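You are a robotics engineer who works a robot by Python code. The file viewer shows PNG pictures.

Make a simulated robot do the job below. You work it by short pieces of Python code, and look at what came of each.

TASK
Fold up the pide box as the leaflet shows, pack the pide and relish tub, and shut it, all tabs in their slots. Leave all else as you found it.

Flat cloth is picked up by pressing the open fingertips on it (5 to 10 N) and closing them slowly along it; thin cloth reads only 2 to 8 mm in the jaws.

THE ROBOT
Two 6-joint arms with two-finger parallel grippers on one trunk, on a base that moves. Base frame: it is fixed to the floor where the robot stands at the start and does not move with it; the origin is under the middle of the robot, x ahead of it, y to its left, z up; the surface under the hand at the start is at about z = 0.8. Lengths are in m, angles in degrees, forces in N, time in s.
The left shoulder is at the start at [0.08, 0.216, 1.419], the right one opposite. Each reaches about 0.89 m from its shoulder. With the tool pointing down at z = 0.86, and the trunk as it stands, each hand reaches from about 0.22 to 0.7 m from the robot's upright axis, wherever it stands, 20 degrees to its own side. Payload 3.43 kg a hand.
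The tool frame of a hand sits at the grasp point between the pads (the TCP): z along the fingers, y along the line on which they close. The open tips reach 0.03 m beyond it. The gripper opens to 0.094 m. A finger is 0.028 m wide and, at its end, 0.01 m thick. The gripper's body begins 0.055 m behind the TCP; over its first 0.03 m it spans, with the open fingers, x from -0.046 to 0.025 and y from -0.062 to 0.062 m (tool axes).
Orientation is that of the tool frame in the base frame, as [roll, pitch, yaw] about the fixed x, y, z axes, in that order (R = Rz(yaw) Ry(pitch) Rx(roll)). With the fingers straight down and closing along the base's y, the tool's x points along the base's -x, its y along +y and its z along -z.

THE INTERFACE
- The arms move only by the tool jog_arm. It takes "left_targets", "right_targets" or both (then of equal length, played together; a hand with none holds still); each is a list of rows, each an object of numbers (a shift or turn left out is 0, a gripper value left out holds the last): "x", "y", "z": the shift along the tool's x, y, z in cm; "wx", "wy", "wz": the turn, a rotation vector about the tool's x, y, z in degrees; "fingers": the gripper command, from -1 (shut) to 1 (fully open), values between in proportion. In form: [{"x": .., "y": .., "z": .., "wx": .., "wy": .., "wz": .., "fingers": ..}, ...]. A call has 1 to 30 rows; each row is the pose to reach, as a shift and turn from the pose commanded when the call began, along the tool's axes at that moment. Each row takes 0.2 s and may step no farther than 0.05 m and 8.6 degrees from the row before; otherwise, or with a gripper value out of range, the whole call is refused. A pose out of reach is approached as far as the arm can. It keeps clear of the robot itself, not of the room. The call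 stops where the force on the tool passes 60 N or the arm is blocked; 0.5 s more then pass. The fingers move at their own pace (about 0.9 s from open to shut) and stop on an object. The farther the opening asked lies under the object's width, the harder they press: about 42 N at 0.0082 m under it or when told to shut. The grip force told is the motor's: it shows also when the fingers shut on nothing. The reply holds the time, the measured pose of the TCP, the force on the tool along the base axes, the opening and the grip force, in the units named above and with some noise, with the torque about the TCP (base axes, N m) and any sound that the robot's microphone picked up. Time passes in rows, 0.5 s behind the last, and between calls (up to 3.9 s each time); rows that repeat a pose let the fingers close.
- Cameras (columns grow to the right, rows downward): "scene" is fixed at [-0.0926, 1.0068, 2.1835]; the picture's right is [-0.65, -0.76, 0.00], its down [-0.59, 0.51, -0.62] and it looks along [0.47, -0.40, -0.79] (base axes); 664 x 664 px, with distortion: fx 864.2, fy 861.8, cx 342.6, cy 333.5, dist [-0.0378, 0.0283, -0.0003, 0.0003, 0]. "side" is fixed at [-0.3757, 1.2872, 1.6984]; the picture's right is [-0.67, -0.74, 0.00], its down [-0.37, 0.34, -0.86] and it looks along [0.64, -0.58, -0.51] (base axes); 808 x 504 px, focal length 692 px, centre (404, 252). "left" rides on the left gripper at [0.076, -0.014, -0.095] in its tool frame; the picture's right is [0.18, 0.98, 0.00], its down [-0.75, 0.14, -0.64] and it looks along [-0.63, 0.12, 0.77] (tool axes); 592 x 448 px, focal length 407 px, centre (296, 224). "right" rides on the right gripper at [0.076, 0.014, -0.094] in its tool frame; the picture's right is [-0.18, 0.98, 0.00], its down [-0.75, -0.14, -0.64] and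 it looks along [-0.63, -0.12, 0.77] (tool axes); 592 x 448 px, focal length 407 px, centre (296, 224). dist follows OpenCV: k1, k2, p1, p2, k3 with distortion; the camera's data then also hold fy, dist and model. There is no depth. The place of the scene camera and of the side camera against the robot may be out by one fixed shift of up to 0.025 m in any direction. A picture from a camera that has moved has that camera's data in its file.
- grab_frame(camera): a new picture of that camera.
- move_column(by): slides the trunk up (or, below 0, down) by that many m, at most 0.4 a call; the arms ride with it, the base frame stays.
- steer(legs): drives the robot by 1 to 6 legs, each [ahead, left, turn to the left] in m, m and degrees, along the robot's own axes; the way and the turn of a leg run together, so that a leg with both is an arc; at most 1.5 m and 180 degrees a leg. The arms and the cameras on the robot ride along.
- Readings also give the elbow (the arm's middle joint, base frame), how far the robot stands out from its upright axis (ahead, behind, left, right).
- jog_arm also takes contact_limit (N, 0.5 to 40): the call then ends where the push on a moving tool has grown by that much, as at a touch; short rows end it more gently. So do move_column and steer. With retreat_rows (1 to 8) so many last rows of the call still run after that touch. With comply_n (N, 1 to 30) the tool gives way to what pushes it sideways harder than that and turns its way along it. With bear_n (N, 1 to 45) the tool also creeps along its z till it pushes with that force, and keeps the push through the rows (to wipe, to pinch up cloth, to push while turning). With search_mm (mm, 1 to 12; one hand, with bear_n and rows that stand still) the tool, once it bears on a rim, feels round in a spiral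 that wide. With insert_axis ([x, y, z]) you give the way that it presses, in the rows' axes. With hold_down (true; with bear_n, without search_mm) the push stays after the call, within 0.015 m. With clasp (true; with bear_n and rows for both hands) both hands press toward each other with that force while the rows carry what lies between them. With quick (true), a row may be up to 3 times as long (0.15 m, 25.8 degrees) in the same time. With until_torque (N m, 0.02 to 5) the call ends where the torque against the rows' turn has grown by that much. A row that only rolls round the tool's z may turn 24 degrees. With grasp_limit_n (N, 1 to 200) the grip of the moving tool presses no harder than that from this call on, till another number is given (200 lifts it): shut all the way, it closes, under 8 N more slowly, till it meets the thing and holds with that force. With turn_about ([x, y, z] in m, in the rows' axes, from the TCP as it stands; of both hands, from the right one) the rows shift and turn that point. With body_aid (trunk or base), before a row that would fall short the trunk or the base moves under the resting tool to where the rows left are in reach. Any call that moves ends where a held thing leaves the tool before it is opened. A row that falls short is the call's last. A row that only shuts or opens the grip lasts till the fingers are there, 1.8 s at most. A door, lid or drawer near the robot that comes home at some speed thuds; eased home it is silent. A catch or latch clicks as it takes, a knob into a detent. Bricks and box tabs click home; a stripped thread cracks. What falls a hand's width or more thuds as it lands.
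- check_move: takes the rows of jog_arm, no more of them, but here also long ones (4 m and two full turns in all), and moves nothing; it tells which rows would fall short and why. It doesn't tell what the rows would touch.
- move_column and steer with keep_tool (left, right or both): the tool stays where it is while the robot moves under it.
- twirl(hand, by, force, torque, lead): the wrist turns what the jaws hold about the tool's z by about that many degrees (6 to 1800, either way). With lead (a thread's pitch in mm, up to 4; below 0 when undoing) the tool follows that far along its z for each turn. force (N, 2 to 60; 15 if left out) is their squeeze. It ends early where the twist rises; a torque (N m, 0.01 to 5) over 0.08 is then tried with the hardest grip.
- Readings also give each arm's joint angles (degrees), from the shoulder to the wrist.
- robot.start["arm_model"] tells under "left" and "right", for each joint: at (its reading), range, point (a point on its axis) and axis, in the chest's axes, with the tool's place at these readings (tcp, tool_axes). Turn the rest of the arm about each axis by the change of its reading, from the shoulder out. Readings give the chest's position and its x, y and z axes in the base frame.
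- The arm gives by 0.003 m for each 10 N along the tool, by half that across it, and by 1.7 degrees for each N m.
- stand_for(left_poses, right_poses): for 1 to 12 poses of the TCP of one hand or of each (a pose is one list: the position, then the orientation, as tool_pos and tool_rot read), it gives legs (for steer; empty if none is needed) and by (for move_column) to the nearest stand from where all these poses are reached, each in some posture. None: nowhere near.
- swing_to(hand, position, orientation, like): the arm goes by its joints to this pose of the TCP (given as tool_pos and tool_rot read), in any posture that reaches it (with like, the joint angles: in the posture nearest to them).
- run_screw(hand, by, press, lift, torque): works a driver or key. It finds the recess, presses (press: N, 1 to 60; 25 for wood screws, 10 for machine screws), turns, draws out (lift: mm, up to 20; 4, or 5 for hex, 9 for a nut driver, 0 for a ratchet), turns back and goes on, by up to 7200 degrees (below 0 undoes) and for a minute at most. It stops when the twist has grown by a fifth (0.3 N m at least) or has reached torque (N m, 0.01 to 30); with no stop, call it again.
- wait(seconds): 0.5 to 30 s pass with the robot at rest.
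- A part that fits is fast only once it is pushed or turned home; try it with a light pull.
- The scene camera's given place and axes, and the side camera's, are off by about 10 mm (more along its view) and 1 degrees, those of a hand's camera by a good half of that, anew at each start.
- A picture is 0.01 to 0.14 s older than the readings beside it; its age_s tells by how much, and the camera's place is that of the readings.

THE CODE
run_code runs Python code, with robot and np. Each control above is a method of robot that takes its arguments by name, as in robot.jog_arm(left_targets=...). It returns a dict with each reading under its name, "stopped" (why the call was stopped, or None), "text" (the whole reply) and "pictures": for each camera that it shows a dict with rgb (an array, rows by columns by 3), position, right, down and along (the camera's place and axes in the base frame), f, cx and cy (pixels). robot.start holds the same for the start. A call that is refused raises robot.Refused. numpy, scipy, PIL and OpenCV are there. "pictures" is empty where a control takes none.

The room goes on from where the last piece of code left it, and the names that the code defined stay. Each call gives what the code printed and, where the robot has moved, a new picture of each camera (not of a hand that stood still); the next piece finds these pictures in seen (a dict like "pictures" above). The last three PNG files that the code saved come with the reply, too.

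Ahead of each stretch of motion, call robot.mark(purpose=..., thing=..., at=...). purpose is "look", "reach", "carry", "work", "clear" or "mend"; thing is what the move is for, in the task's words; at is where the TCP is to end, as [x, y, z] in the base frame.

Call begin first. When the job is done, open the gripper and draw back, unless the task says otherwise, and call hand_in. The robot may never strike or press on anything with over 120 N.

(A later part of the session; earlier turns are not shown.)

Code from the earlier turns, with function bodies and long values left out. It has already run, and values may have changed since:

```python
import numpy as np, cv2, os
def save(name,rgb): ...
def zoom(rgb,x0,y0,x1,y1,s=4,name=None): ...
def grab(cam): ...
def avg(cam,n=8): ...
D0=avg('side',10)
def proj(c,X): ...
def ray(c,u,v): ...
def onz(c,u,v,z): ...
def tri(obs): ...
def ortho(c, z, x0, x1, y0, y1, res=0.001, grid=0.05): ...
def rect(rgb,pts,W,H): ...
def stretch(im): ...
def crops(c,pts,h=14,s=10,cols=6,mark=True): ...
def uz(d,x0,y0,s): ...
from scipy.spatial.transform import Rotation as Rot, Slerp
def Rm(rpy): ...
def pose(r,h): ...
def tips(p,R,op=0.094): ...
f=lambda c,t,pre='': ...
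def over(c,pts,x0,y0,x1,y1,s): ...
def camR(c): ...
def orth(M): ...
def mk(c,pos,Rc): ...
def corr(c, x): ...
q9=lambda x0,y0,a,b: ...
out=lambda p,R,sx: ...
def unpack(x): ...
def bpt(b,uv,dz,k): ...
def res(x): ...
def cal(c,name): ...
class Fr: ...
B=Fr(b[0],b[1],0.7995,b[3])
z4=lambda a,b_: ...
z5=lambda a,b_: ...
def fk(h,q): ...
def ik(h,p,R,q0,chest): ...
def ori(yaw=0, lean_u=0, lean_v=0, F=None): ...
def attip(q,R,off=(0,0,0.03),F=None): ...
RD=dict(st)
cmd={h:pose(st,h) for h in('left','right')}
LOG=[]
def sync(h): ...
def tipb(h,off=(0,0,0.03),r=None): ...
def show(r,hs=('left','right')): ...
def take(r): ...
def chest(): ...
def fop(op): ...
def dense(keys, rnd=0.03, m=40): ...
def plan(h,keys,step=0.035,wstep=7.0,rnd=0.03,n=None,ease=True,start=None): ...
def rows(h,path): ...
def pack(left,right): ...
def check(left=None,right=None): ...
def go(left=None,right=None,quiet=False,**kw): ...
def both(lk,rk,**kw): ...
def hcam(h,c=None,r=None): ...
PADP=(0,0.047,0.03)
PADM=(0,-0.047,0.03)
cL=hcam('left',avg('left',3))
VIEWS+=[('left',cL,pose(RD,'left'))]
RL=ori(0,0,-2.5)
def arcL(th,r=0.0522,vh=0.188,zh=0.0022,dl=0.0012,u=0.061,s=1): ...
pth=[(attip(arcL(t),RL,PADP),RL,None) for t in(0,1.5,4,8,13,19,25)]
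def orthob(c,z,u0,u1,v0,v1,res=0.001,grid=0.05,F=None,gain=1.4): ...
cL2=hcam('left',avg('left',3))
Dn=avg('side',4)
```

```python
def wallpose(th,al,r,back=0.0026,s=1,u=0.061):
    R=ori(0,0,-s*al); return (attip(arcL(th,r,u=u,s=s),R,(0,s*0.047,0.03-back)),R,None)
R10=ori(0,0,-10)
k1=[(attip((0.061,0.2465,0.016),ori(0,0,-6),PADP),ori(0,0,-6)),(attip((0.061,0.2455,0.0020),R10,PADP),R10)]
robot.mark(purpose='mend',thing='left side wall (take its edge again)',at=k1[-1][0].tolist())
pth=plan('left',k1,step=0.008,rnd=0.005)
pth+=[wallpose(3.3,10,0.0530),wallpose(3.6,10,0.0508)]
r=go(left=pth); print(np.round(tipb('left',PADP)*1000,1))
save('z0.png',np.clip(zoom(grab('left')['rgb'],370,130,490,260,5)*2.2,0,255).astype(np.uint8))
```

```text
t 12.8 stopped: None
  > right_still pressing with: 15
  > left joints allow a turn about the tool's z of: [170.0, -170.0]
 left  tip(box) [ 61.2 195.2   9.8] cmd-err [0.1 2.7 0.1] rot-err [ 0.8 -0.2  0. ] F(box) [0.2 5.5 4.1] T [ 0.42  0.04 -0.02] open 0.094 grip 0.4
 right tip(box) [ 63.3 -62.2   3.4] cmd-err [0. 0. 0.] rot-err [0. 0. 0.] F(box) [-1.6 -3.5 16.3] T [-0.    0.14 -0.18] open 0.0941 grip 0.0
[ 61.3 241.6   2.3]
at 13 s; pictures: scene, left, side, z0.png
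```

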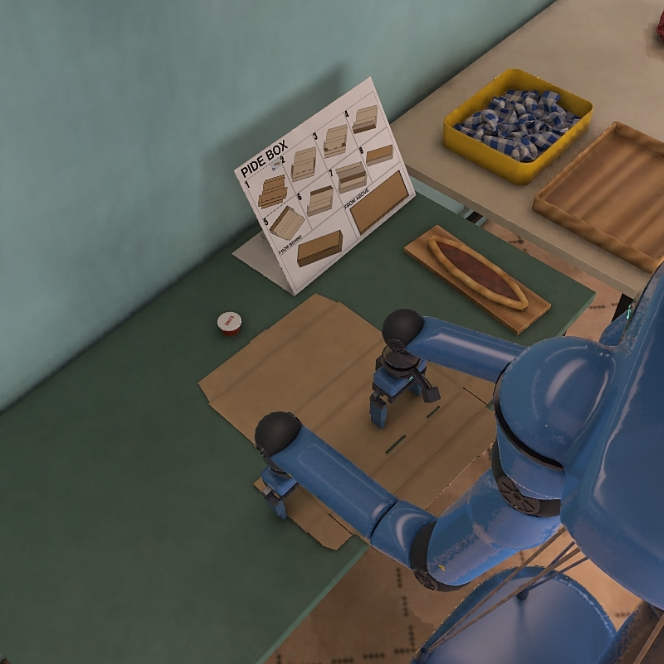

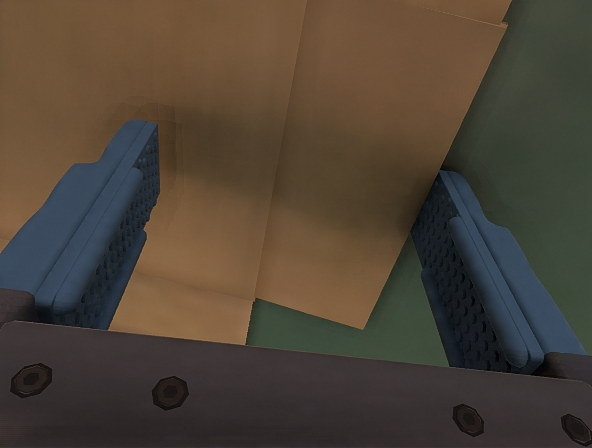

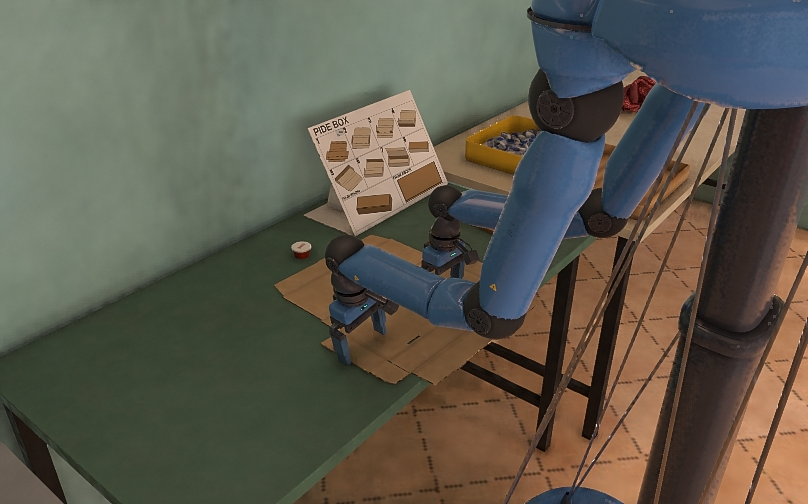

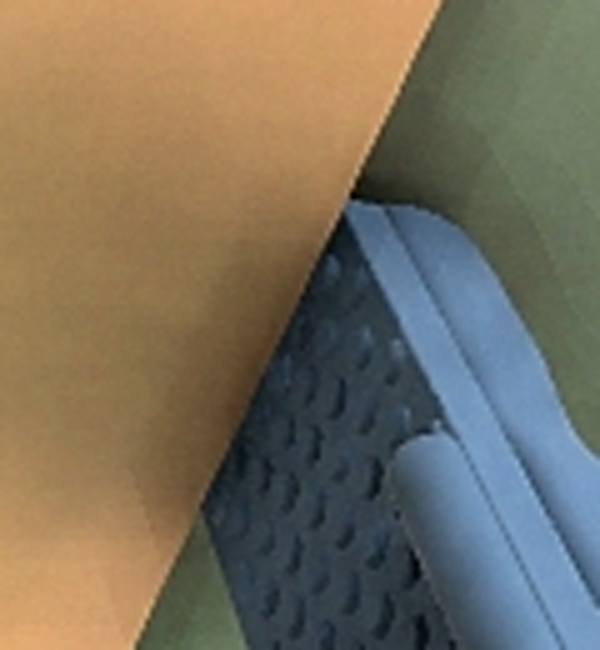

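```python
robot.mark(purpose='work',thing='left side wall (fold up)',at=wallpose(18,14,0.0503)[0].tolist())
pth=[wallpose(t,a,0.0503) for t,a in((4.3,10),(5.5,10),(8,11),(12.5,12.5),(18,14))]
r=go(left=pth); print(np.round(tipb('left',PADP)*1000,1))
save('z0.png',np.clip(zoom(grab('left')['rgb'],370,130,490,260,5)*2.2,0,255).astype(np.uint8))
```

```text
t 14.3 stopped: None
  > right_still pressing with: 15
  > left joints allow a turn about the tool's z of: [160.0, -170.0]
 left  tip(box) [ 61.4 194.2  23.1] cmd-err [ 0.4  3.7 -2.3] rot-err [ 0.9 -0.1  0.1] F(box) [ 0.6  8.1 -1.7] T [ 0.24 -0.1  -0.1 ] open 0.094 grip 0.3
 right tip(box) [ 63.1 -62.2   3.4] cmd-err [-0.1 -0.1  0. ] rot-err [-0.   0.1 -0. ] F(box) [-0.6 -3.9 14.9] T [-0.02  0.13 -0.13] open 0.0941 grip 0.1
[ 61.4 239.9  12.4]
at 14 s; pictures: scene, left, side, z0.png
```

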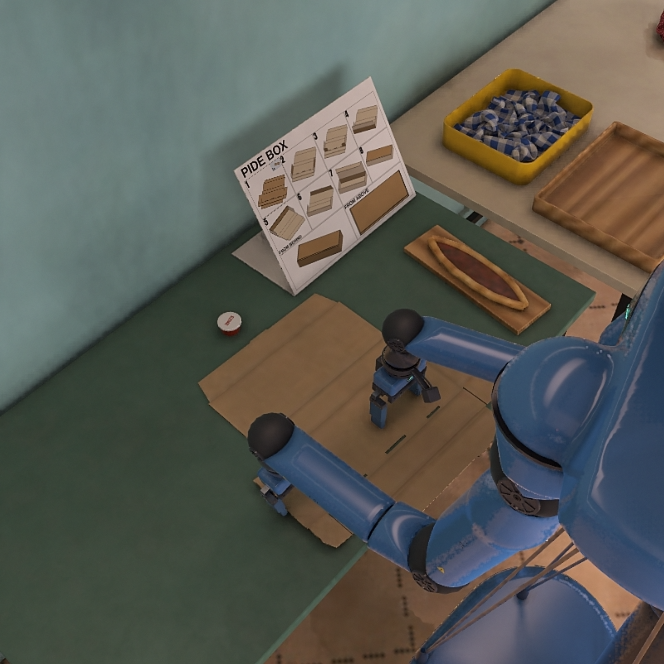

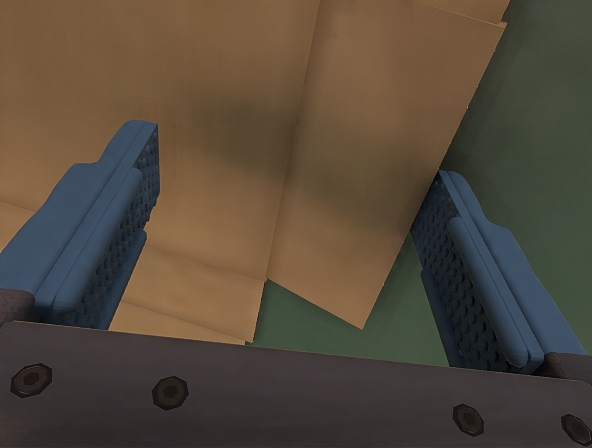

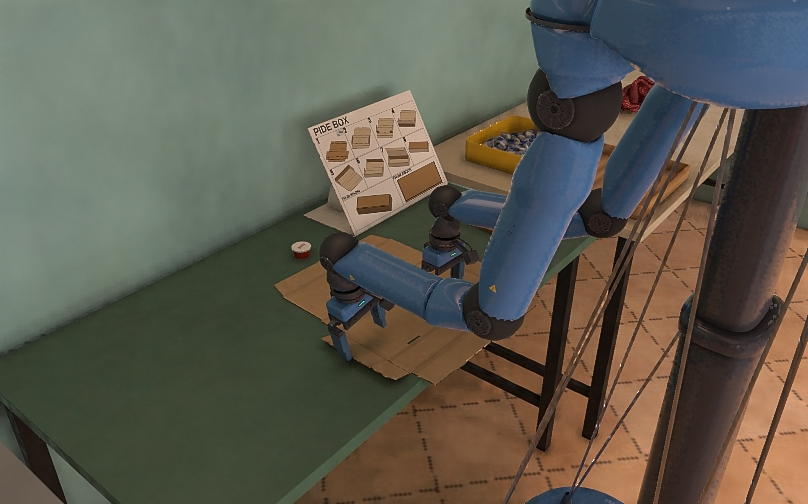

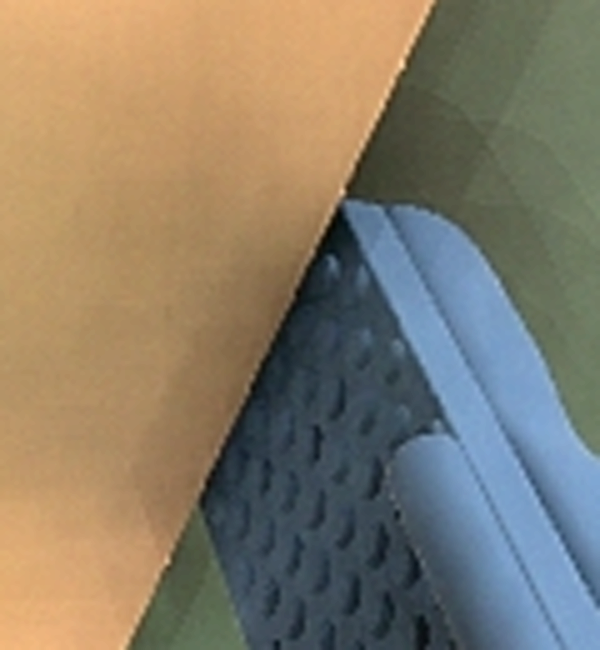

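```python
def onu(c,px,u):   # pixel -> point on the plane u = const (box frame)
    d=ray(c,*px)@B.R; o=B.b(c['position']); return o+d*(u-o[0])/d[0]
def onv(c,px,v):
    d=ray(c,*px)@B.R; o=B.b(c['position']); return o+d*(v-o[1])/d[1]
def onw(c,px,w):
    d=ray(c,*px)@B.R; o=B.b(c['position']); return o+d*(w-o[2])/d[2]
c=hcam('left',avg('left',3))
a=onw(c,(267,279),0.003); e=onu(c,(362,329),a[0]); print(a,e,np.degrees(np.arctan2(e[2]-a[2],e[1]-a[1])),np.linalg.norm(e-a))
p,R=pose(RD,'left'); print('edge in tool',R.T@(B.w((0.061,e[1],e[2]))-p))
```

```text
[0.13597151 0.18856815 0.003     ] [0.13597151 0.23976522 0.01566969] 13.89967947944159 0.05274145285499766
edge in tool [0.0003469  0.04610609 0.02687926]
at 14 s; pictures: none, as the robot has not moved
```

```python
seq=[(23,17,0.0505,.0026),(30,20,0.0505,.0026),(38,23,0.0505,.0026),(47,24,0.050,.0024),(56,22,0.048,.0016),(66,17,0.046,.0008),(77,11,0.044,0),(88,5,0.043,0),(98,2,0.042,0),(105,0,0.042,0),(108,0,0.042,0)]
pth=[wallpose(t,a,r_,bk) for t,a,r_,bk in seq]
robot.mark(purpose='work',thing='left side wall (fold up)',at=pth[-1][0].tolist())
r=go(left=pth); print(np.round(tipb('left',PADP)*1000,1))
c=hcam('left',avg('left',3)); save('z0.png',c['rgb'])
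```

```text
t 16.8 stopped: None
  > right_still pressing with: 15
  > left joints allow a turn about the tool's z of: [180.0, -160.0]
 left  tip(box) [ 61.5 131.   42.5] cmd-err [ 0.5  1.5 -0. ] rot-err [0.5 0.1 0. ] F(box) [-0.5  2.8  2.1] T [0.22 0.02 0.01] open 0.094 grip 0.1
 right tip(box) [ 63.2 -62.3   3.4] cmd-err [-0.1 -0.2  0. ] rot-err [-0.  -0.   0.1] F(box) [ 0.8 -3.  13.4] T [-0.    0.05 -0.12] open 0.094 grip 0.1
[ 61.5 178.   42.9]
at 17 s; pictures: scene, left, side, z0.png
```

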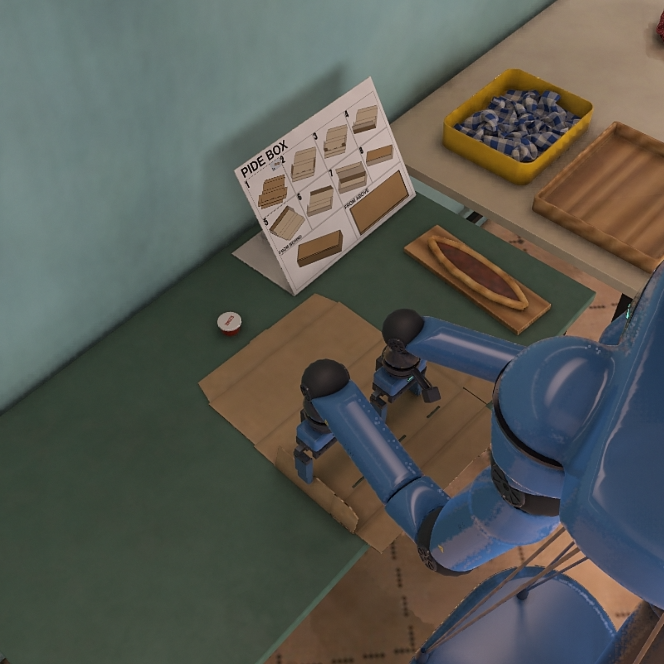

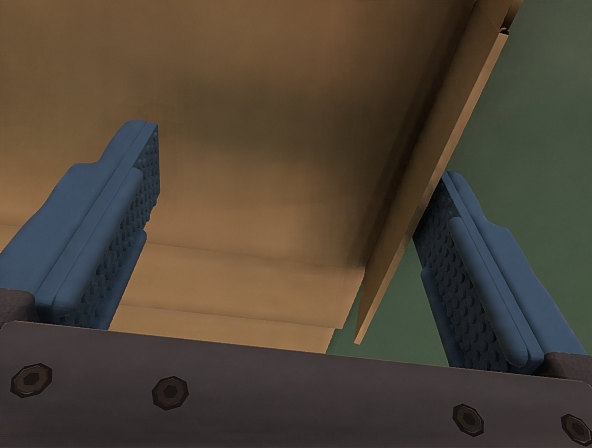

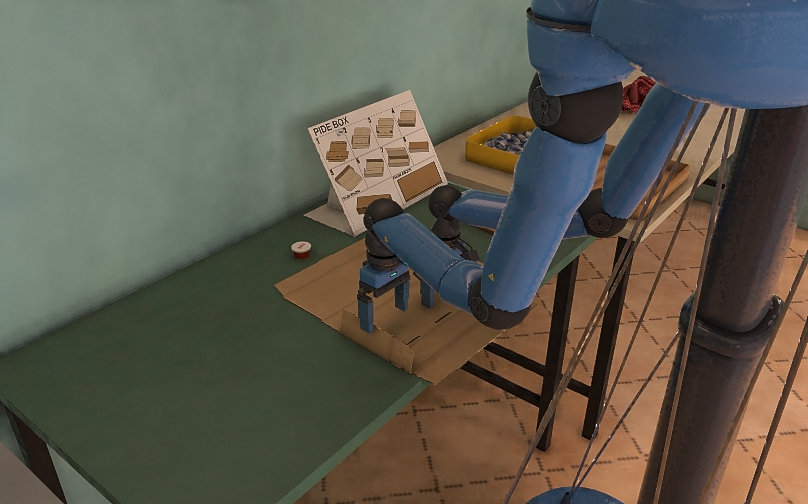

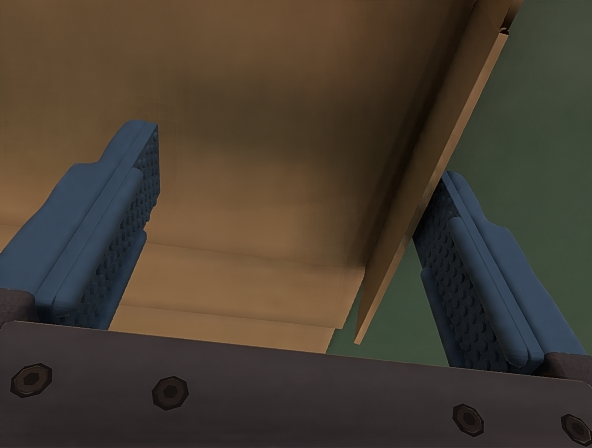

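```python
a=onw(c,(364,266),0.003); e=onu(c,(355,343),a[0]); print('loaded',a,e,np.degrees(np.arctan2(e[2]-a[2],e[1]-a[1])),np.linalg.norm(e-a))
RH=ori(0,0,3)
robot.mark(purpose='clear',thing='left side wall',at=attip((0.061,0.204,0.040),RH,PADP).tolist())
r=go(left=plan('left',[(attip((0.061,0.204,0.040),RH,PADP),RH)],step=0.012))
c=hcam('left',avg('left',3))
```

```text
loaded [0.13585611 0.18383817 0.003     ] [0.13585611 0.17239302 0.05414771] 102.61310976262638 0.05241259730456048
t 18.5 stopped: None
  > right_still pressing with: 15
  > left joints allow a turn about the tool's z of: [180.0, -160.0]
 left  tip(box) [ 61.6 157.6  37.1] cmd-err [ 0.6  0.4 -0.4] rot-err [0.1 0.1 0. ] F(box) [-0.5  1.7 -0.4] T [ 0.02 -0.01  0.01] open 0.094 grip 0.0
 right tip(box) [ 63.2 -62.3   3.4] cmd-err [-0.1 -0.2  0. ] rot-err [-0.  -0.   0.1] F(box) [-0.8 -3.5 14. ] T [-0.03  0.08 -0.13] open 0.0941 grip 0.0
at 18 s; pictures: scene, left, side
```

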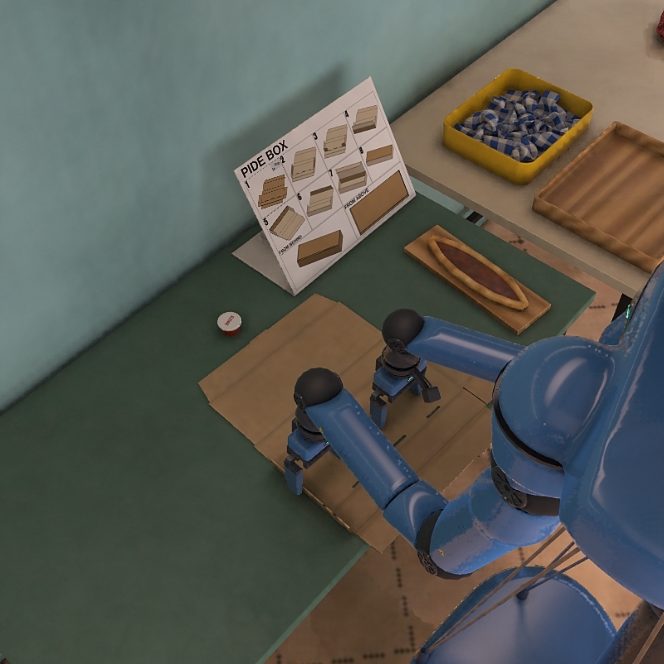

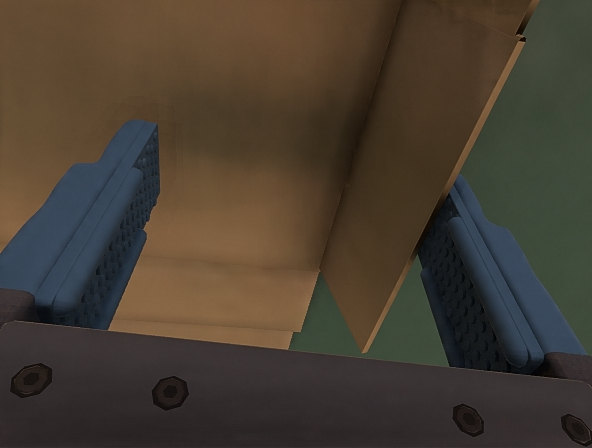

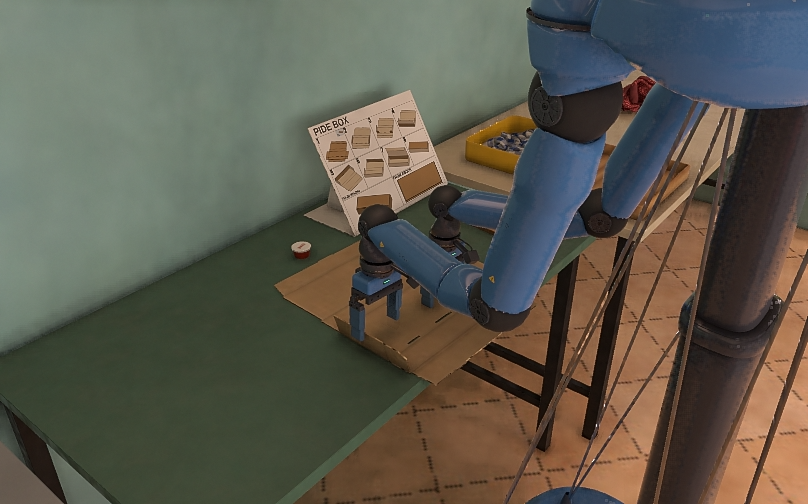

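```python
save('z0.png',crops(c,{'crease':(319,270),'top':(363,352),'front':(520,38)},20,10,3))
a=onw(c,(319,270),0.003); e=onu(c,(362,352),a[0]); e2=onu(c,(367,352),a[0]); print(a,e,e2,np.degrees(np.arctan2(e[2]-a[2],e[1]-a[1])),np.linalg.norm(e-a))
p,R=pose(RD,'left'); print('edge in tool',R.T@(B.w((0.061,e2[1],e2[2]))-p))
print([ (np.round(np.array(l['left_wrist_force'])@B.R,1),l['left_torque']) for l in LOG[-2:]])
```

```text
[0.13942744 0.18684978 0.003     ] [0.13942744 0.20239358 0.05286844] [0.13942744 0.20483762 0.05270729] 72.68793734796314 0.05223477405648355
edge in tool [0.00061198 0.04804812 0.01701709]
[(array([-0.5,  2.8,  2.1]), [0.22, 0.04, 0.01]), (array([-0.5,  1.7, -0.4]), [0.02, -0.01, 0.01])]
at 18 s; pictures: z0.png
```

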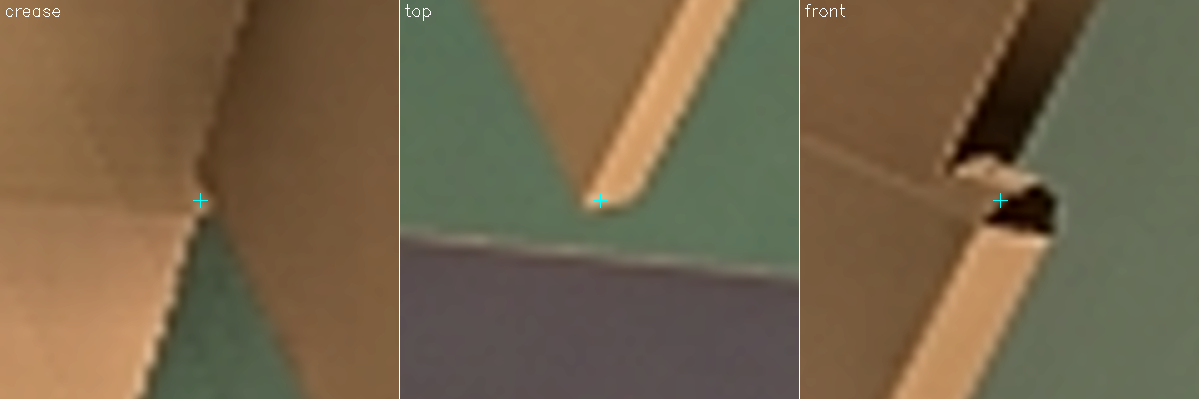

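```python
seq=[(80,-2,0.042),(94,0,0.042),(108,0,0.042),(121,0,0.043),(132,0,0.044),(138,0,0.044),(139,0,0.044)]
pth=[wallpose(t,a,r_,0) for t,a,r_ in seq]
robot.mark(purpose='work',thing='left side wall (set its crease)',at=pth[-1][0].tolist())
r=go(left=pth); print(np.round(tipb('left',PADP)*1000,1))
c=hcam('left',avg('left',3))
```

```text
t 20.1 stopped: None
  > right_still pressing with: 15
  > left joints allow a turn about the tool's z of: [180.0, -150.0]
 left  tip(box) [ 62.3 109.2  32.5] cmd-err [1.2 0.4 0.5] rot-err [ 0.5 -0.1  0.1] F(box) [-1.   2.5  3.9] T [ 0.24 -0.01 -0.01] open 0.094 grip 0.0
 right tip(box) [ 63.2 -62.3   3.4] cmd-err [-0.1 -0.2  0. ] rot-err [-0.  -0.   0.1] F(box) [ 0.5 -3.5 13.4] T [-0.07  0.1  -0.16] open 0.094 grip 0.0
[ 62.2 156.2  32.9]
at 20 s; pictures: scene, left, side
```

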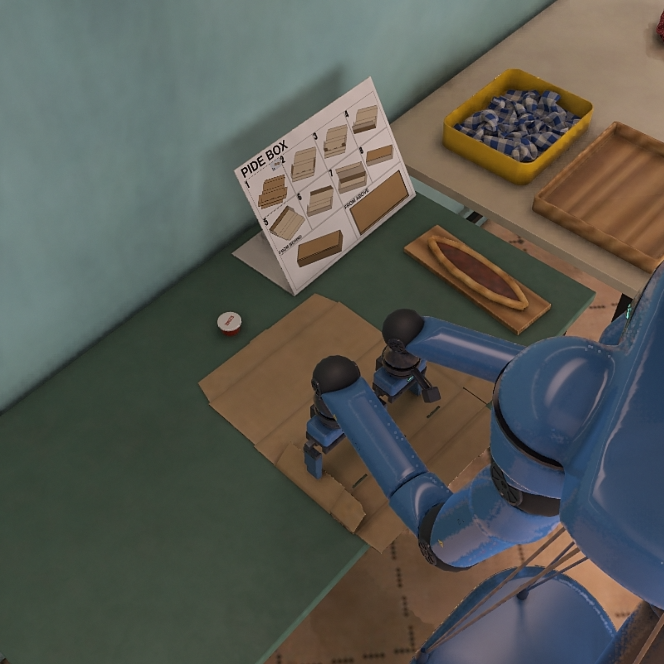

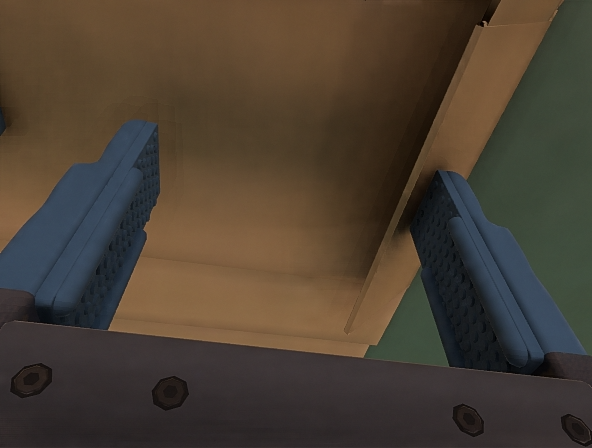

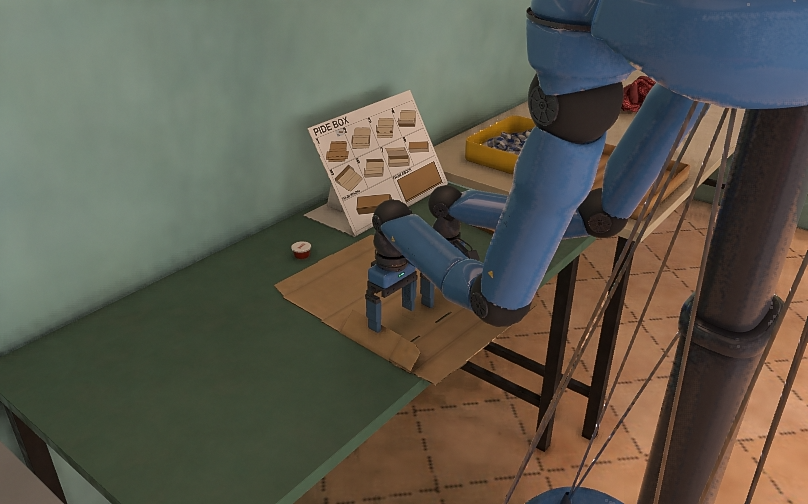

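```python
e=onu(c,(346,331),0.1385); print('loaded',e,np.degrees(np.arctan2(e[2]-0.002,e[1]-0.187)),np.hypot(e[2]-.002,e[1]-.187))
pth=[wallpose(t,a,r_,0) for t,a,r_ in [(132,0,0.0445),(118,0,0.044),(102,-1,0.043),(86,-2,0.042)]]+[(attip((0.061,0.202,0.040),RH,PADP),RH,None),(attip((0.061,0.206,0.037),RH,PADP),RH,None)]
robot.mark(purpose='clear',thing='left side wall',at=pth[-1][0].tolist())
r=go(left=pth)
c=hcam('left',avg('left',3))
```

```text
loaded [0.1385     0.14786047 0.03687316] 138.29909288474457 0.052421750321106936
t 21.7 stopped: None
  > right_still pressing with: 15
  > left joints allow a turn about the tool's z of: [180.0, -160.0]
 left  tip(box) [ 61.3 158.1  34.5] cmd-err [ 0.4 -1.   0. ] rot-err [0.1 0.2 0.1] F(box) [-0.  -0.2 -0.2] T [-0.02  0.   -0.02] open 0.094 grip 0.1
 right tip(box) [ 63.2 -62.3   3.4] cmd-err [-0.1 -0.2  0. ] rot-err [-0.  -0.   0.1] F(box) [-0.2 -2.5 14.3] T [-0.04  0.1  -0.12] open 0.0941 grip 0.0
at 22 s; pictures: scene, left, side
```

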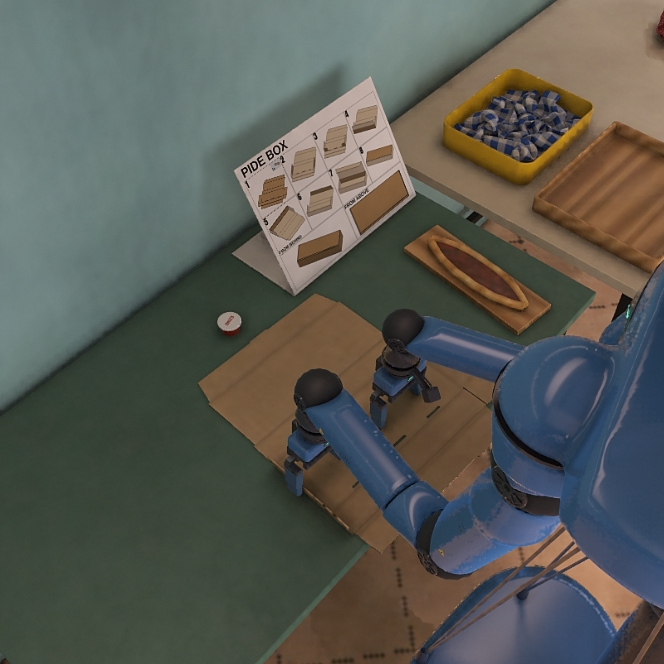

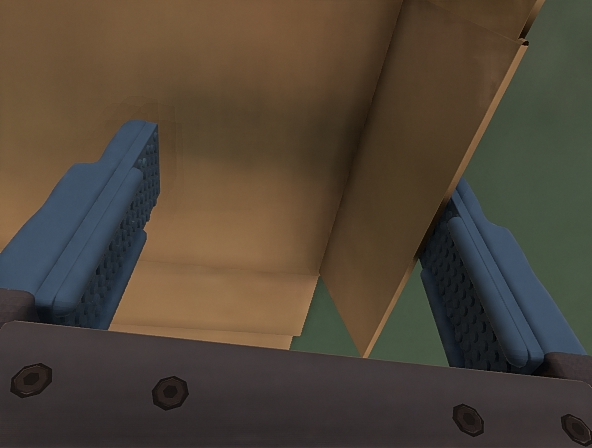

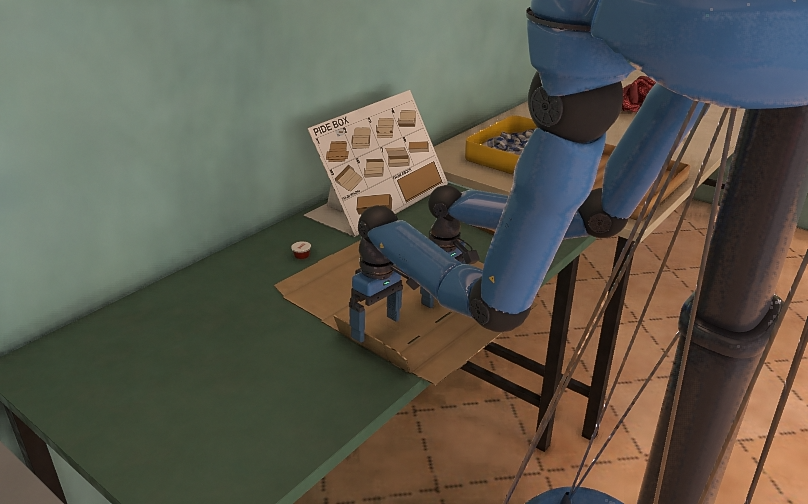

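```python
a=onw(c,(318.5,274),0.003); e=onu(c,(362,357),a[0]); print(a,e,np.degrees(np.arctan2(e[2]-a[2],e[1]-a[1])),np.linalg.norm(e-a))
e2=onu(c,(527.5,43),0.001); print(e2)
p,R=pose(RD,'left'); print('edge in tool',R.T@(B.w((0.061,e2[1],e2[2]))-p))
Dn=cal(avg('side',4),'side'); Sn=cal(avg('scene',4),'scene')
save('z1.png',np.hstack([np.clip(zoom(c['rgb'],390,140,510,300,5)*2.,0,255).astype(np.uint8),np.clip(zoom(Sn['rgb'],260,440,360,540,8)*1.7,0,255).astype(np.uint8)]))
for l in LOG: print(l['time'],np.round(np.array(l['left_wrist_force'])@B.R,1),np.round(np.array(l['left_torque'])@B.R,2))
```

```text
[0.13934467 0.18704414 0.003     ] [0.13934467 0.20269156 0.05257378] 72.48226718440321 0.05198462416137505
[0.001      0.20403914 0.05209863]
edge in tool [0.00026843 0.04682957 0.01495676]
2.9 [ 0.8 -0.5 -0.2] [ 0.01 -0.   -0.01]
5.2 [-0.4  0.3  0.8] [-0.02 -0.05  0.02]
6.4 [0.1 0.4 0.1] [-0.01 -0.04  0.01]
7.7 [-0.6  0.8  1.8] [0.01 0.04 0.  ]
8.4 [-0.2  3.4  3.4] [ 0.23  0.   -0.03]
10.9 [-0.1  0.4  0.6] [-0.04 -0.01 -0.01]
12.8 [0.2 5.5 4.1] [ 0.42  0.04 -0.02]
14.3 [ 0.6  8.1 -1.7] [ 0.24 -0.1  -0.1 ]
16.8 [-0.5  2.8  2.1] [0.22 0.02 0.01]
18.5 [-0.5  1.7 -0.4] [ 0.02 -0.01  0.01]
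20.1 [-1.   2.5  3.9] [ 0.24 -0.01 -0.01]
21.7 [-0.  -0.2 -0.2] [-0.02  0.   -0.02]
at 22 s; pictures: z1.png
```

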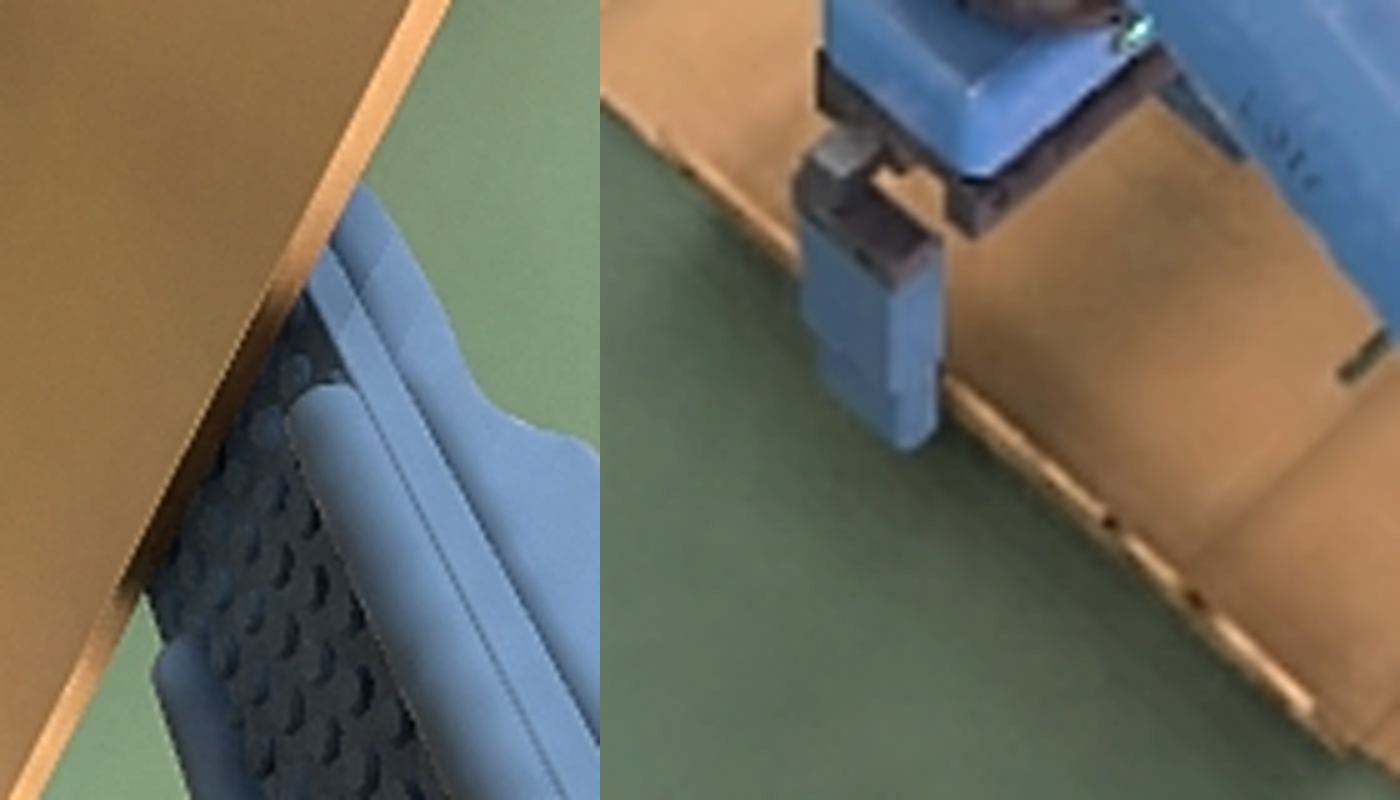

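```python
seq=[(82,-2,0.041),(98,0,0.042),(115,0,0.043),(132,0,0.044),(147,0,0.044),(158,0,0.044),(164,0,0.044),(165,0,0.044),(158,0,0.044),(144,0,0.044),(128,0,0.045),(113,0,0.047),(104,0,0.053),(104,0,0.063)]
pth=[wallpose(t,a,r_,0) for t,a,r_ in seq]
robot.mark(purpose='work',thing='left side wall (set its crease)',at=pth[-1][0].tolist())
r=go(left=pth)
c=hcam('left',avg('left',3))
```

```text
t 25.0 stopped: None
  > right_still pressing with: 15
  > left joints allow a turn about the tool's z of: [180.0, -160.0]
 left  tip(box) [ 61.5 125.2  61.4] cmd-err [ 0.4 -1.7 -2.2] rot-err [ 0.1 -0.1  0.1] F(box) [-0.1  0.8  0.5] T [ 0.03 -0.02  0.  ] open 0.094 grip 0.0
 right tip(box) [ 63.2 -62.3   3.4] cmd-err [-0.  -0.2  0. ] rot-err [-0.   0.1  0.1] F(box) [-1.9 -1.4 13.3] T [-0.01  0.11 -0.15] open 0.094 grip 0.1
at 25 s; pictures: scene, left, side
```

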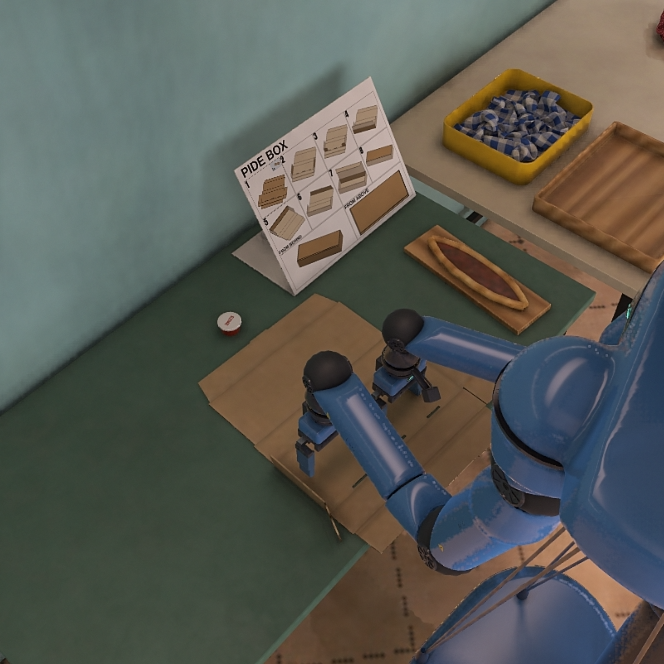

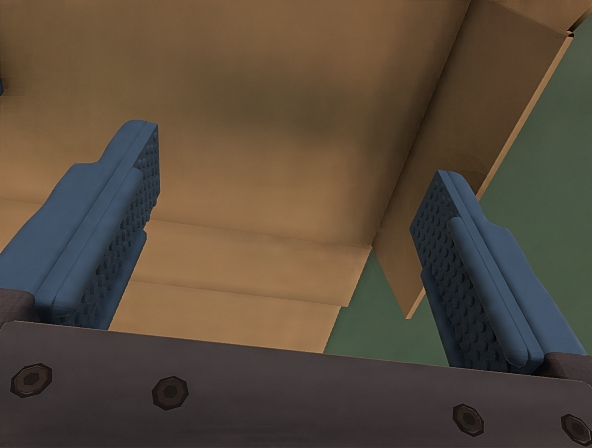

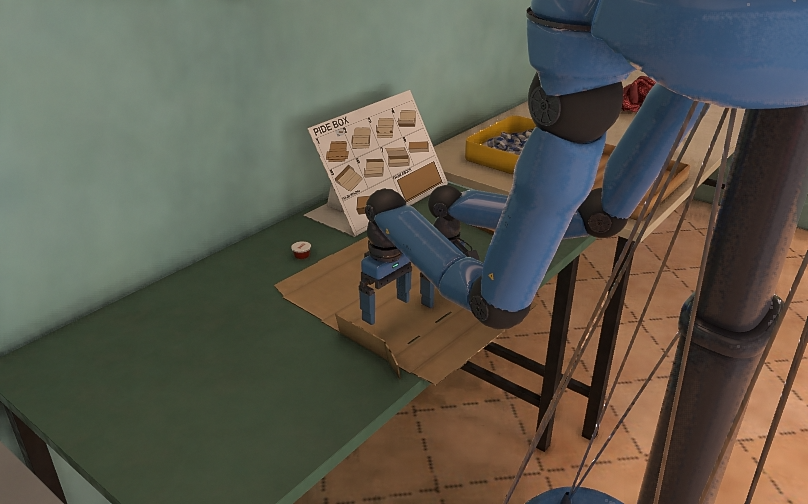

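```python
a=onw(c,(372,246),0.003); e=onu(c,(406.5,318.5),a[0]); print(a,e,np.degrees(np.arctan2(e[2]-a[2],e[1]-a[1])),np.linalg.norm(e-a))
Dn=cal(avg('side',4),'side'); Sn=cal(avg('scene',4),'scene')
G=dict(W=0.187,D=0.1395,Hs=0.054,He=0.052,Le=0.058,Hf=0.0575,rim=0.006,Hi=0.053,Hb=0.0567,Ll=0.1322,Hl=0.054,zh=0.002)
def rx(a): return Rot.from_euler('x',a,degrees=True).as_matrix()
def ry(a): return Rot.from_euler('y',a,degrees=True).as_matrix()
def rz(a): return Rot.from_euler('z',a,degrees=True).as_matrix()
def model(sl=0,sr=0,el=0,er=0,fw=0,r1=0,r2=0,bw=0,lid=0,fl=0):
    g=G; M={}; z=np.array([0,0,g['zh']])
    M['bottom']=np.array([[0,g['W'],0],[g['D'],g['W'],0],[g['D'],-g['W'],0],[0,-g['W'],0]])+z
    for s,n,a,e in((1,'L',sl,el),(-1,'R',sr,er)):
        o=np.array([0,s*g['W'],0])+z; R=rx(s*a)
        M['side'+n]=np.array([[0.001,0,0],[0.138,0,0],[0.138,s*g['Hs'],0],[0.001,s*g['Hs'],0]])@R.T+o
        M['ear'+n]=np.array([[0,s*.002,0],[0,s*g['He'],0],[-0.0393,s*g['He'],0],[-0.0589,s*0.0425,0],[-0.0589,s*.002,0]])@(R@ry(e)).T+o+[0.001,0,0]
    R=ry(fw); o=z.copy(); w=g['W']
    M['front']=np.array([[0,w,0],[-g['Hf'],w,0],[-g['Hf'],-w,0],[0,-w,0]])@R.T+o
    o=o+R@[-g['Hf'],0,0]; R=R@ry(r1); w=0.1805
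    M['rim']=np.array([[0,w,0],[-g['rim'],w,0],[-g['rim'],-w,0],[0,-w,0]])@R.T+o
    o=o+R@[-g['rim'],0,0]; R=R@ry(r2); H=g['Hi']
    M['inner']=np.array([[0,w,0],[-H,w,0],[-H,.12,0],[-H-.003,.119,0],[-H-.003,.088,0],[-H,.087,0],[-H,-.087,0],[-H-.003,-.088,0],[-H-.003,-.119,0],[-H,-.12,0],[-H,-w,0],[0,-w,0]])@R.T+o
    o=z+[g['D'],0,0]; R=ry(-bw); w=.1865
    M['back']=np.array([[0,w,0],[g['Hb'],w,0],[g['Hb'],-w,0],[0,-w,0]])@R.T+o
    o=o+R@[g['Hb'],0,0]; R=R@ry(-lid); w=.1828
    M['lid']=np.array([[0,w,0],[g['Ll'],w,0],[g['Ll'],-w,0],[0,-w,0]])@R.T+o
    o=o+R@[g['Ll'],0,0]; R=R@ry(-fl); H=g['Hl']
    M['flap']=np.array([[0,.179,0],[H,.164,0],[H,.024,0],[H+.003,.023,0],[H+.003,-.023,0],[H,-.024,0],[H,-.164,0],[0,-.179,0]])@R.T+o
    return M
def draw(c,M,box=None,s=2,keys=None,gain=1.5,F=None):
    F=F or B; H,W=c['rgb'].shape[:2]; x0,y0,x1,y1=box or (0,0,W,H)
    im=np.ascontiguousarray(np.clip(zoom(c['rgb'],x0,y0,x1,y1,s)*float(gain),0,255).astype(np.uint8))
    for k,Pn in M.items():
        if keys and k not in keys: continue
        Pw=F.w(Pn)
        for a_,b_ in zip(Pw,np.roll(Pw,-1,0)):
            L=np.linspace(a_,b_,24); L=L[(L-c['position'])@c['along']>0.02]
            if len(L)<2: continue
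            q=(proj(c,L)-[x0,y0]+.5)*s-.5
            cv2.polylines(im,[np.int32(np.clip(q,-2e4,2e4)*16)],False,(0,255,255),1,cv2.LINE_AA,4)
    return im
M=model(sl=80,el=-20)
save('z1.png',np.hstack([draw(Sn,M,(260,440,380,560),7),draw(Dn,M,(325,290,445,410),7)])); save('z2.png',draw(c,M))
```

```text
[0.13670802 0.18564533 0.003     ] [0.13670802 0.19608349 0.05446138] 78.53398157940062 0.05250931814709571
at 25 s; pictures: z1.png, z2.png
```

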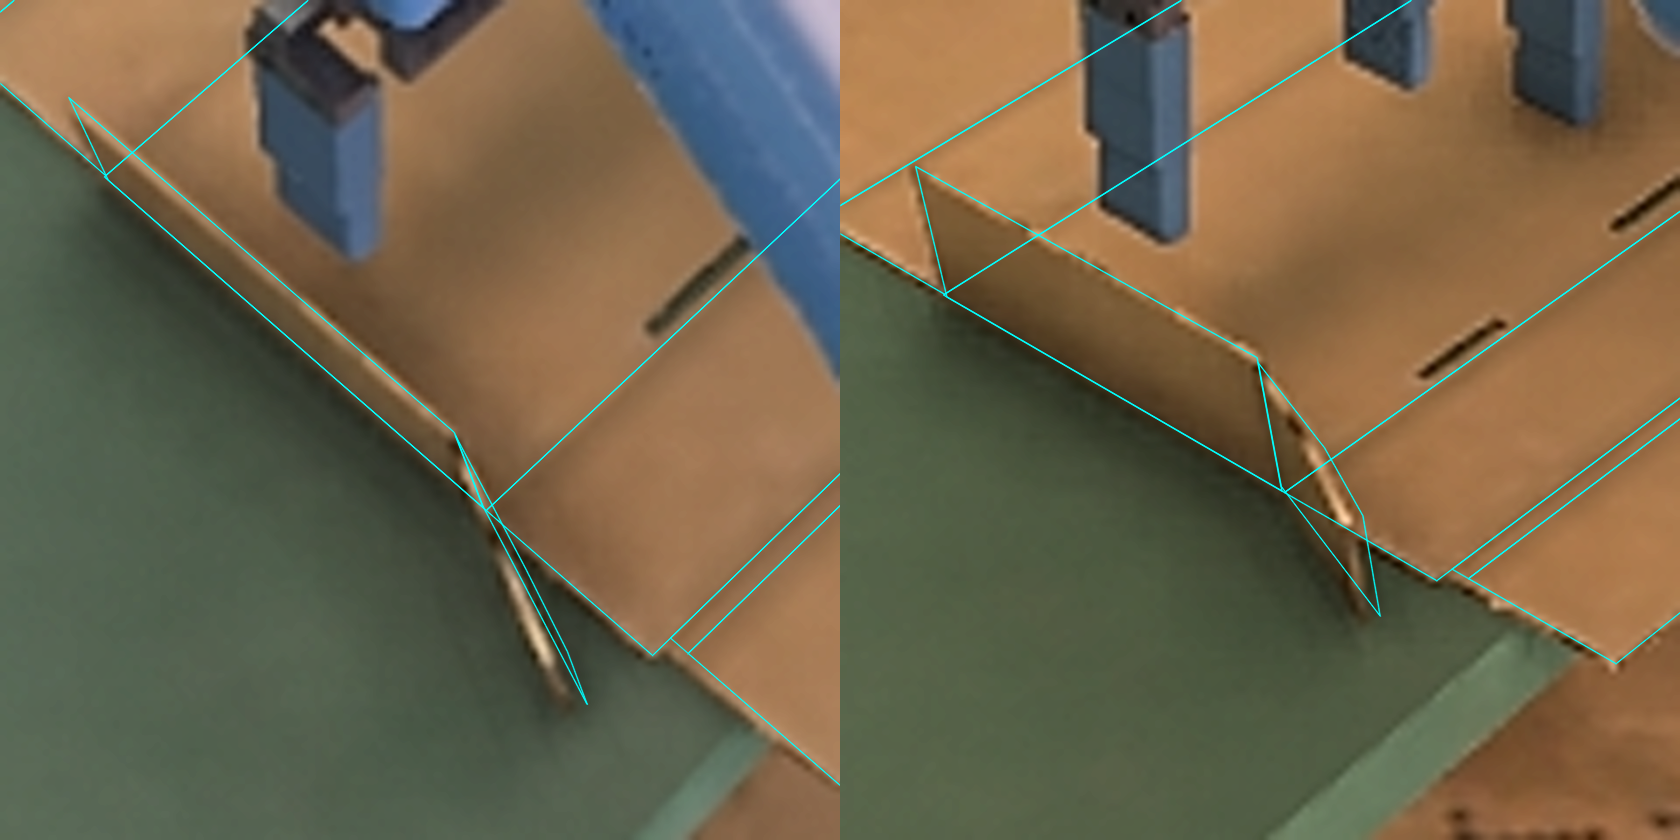

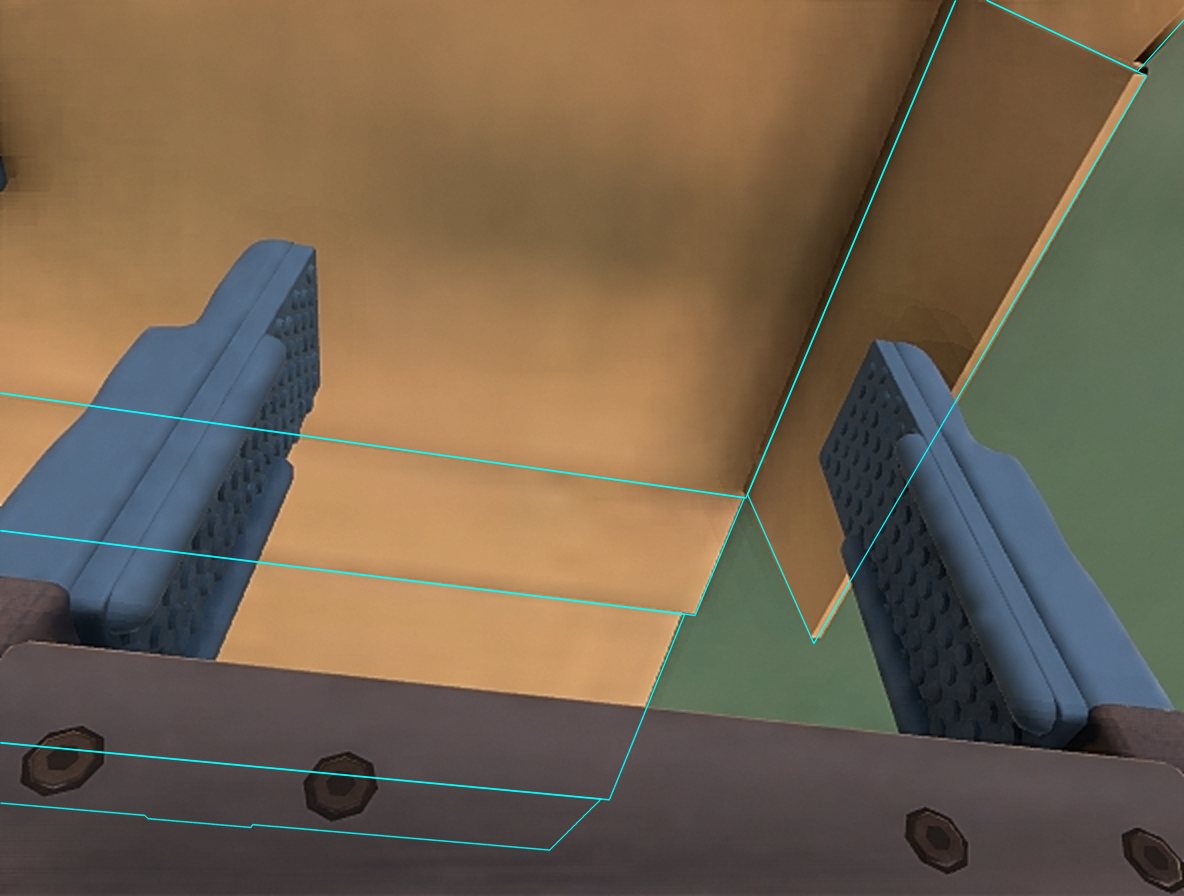

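```python
# the holding hand's aim lies about 4.5 mm under its measured place
cmd['right']=(pose(RD,'right')[0]+[0,0,-0.0045],ori())
RR=ori(0,0,3)
lk=[(attip((0.062,0.095,0.055),ori()),ori()),(attip((0.062,0.075,0.035),ori()),ori()),(attip((0.062,0.075,0.009),ori()),ori())]
rk=[(attip((0.063,-0.066,0.028),ori()),ori()),(attip((0.061,-0.238,0.028),RR,PADM),RR),(attip((0.061,-0.2465,0.012),RR,PADM),RR)]
pl_,pr_=both(lk,rk,step=0.035,rnd=0.02); print(len(pl_))
robot.mark(purpose='reach',thing='pide box: right side wall and bottom',at=rk[-1][0].tolist())
r=go(pl_,pr_)
cR=hcam('right',avg('right',3)); print(np.round(tipb('right',PADM)*1000,1))
save('o1.png',orthob(cR,0.003,-0.01,0.17,-0.27,-0.13,0.0002,0.01))
```

```text
6
t 27.1 stopped: None
  > left joints allow a turn about the tool's z of: [190.0, -150.0]
  > right joints allow a turn about the tool's z of: [170.0, -170.0]
 left  tip(box) [62.3 74.4  6.9] cmd-err [ 0.3 -0.7 -2.1] rot-err [0.2 0.  0.1] F(box) [0.4 0.2 0.5] T [0.   0.01 0.02] open 0.094 grip 0.0
 right tip(box) [  61.6 -201.1    9.3] cmd-err [ 0.5 -1.5 -5.1] rot-err [ 0.  -0.2  0.2] F(box) [ 0.9  0.1 -0.5] T [-0.01  0.02  0.02] open 0.0941 grip 0.0
[  61.8 -248.     6.9]
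at 27 s; pictures: scene, right, left, side, o1.png
```

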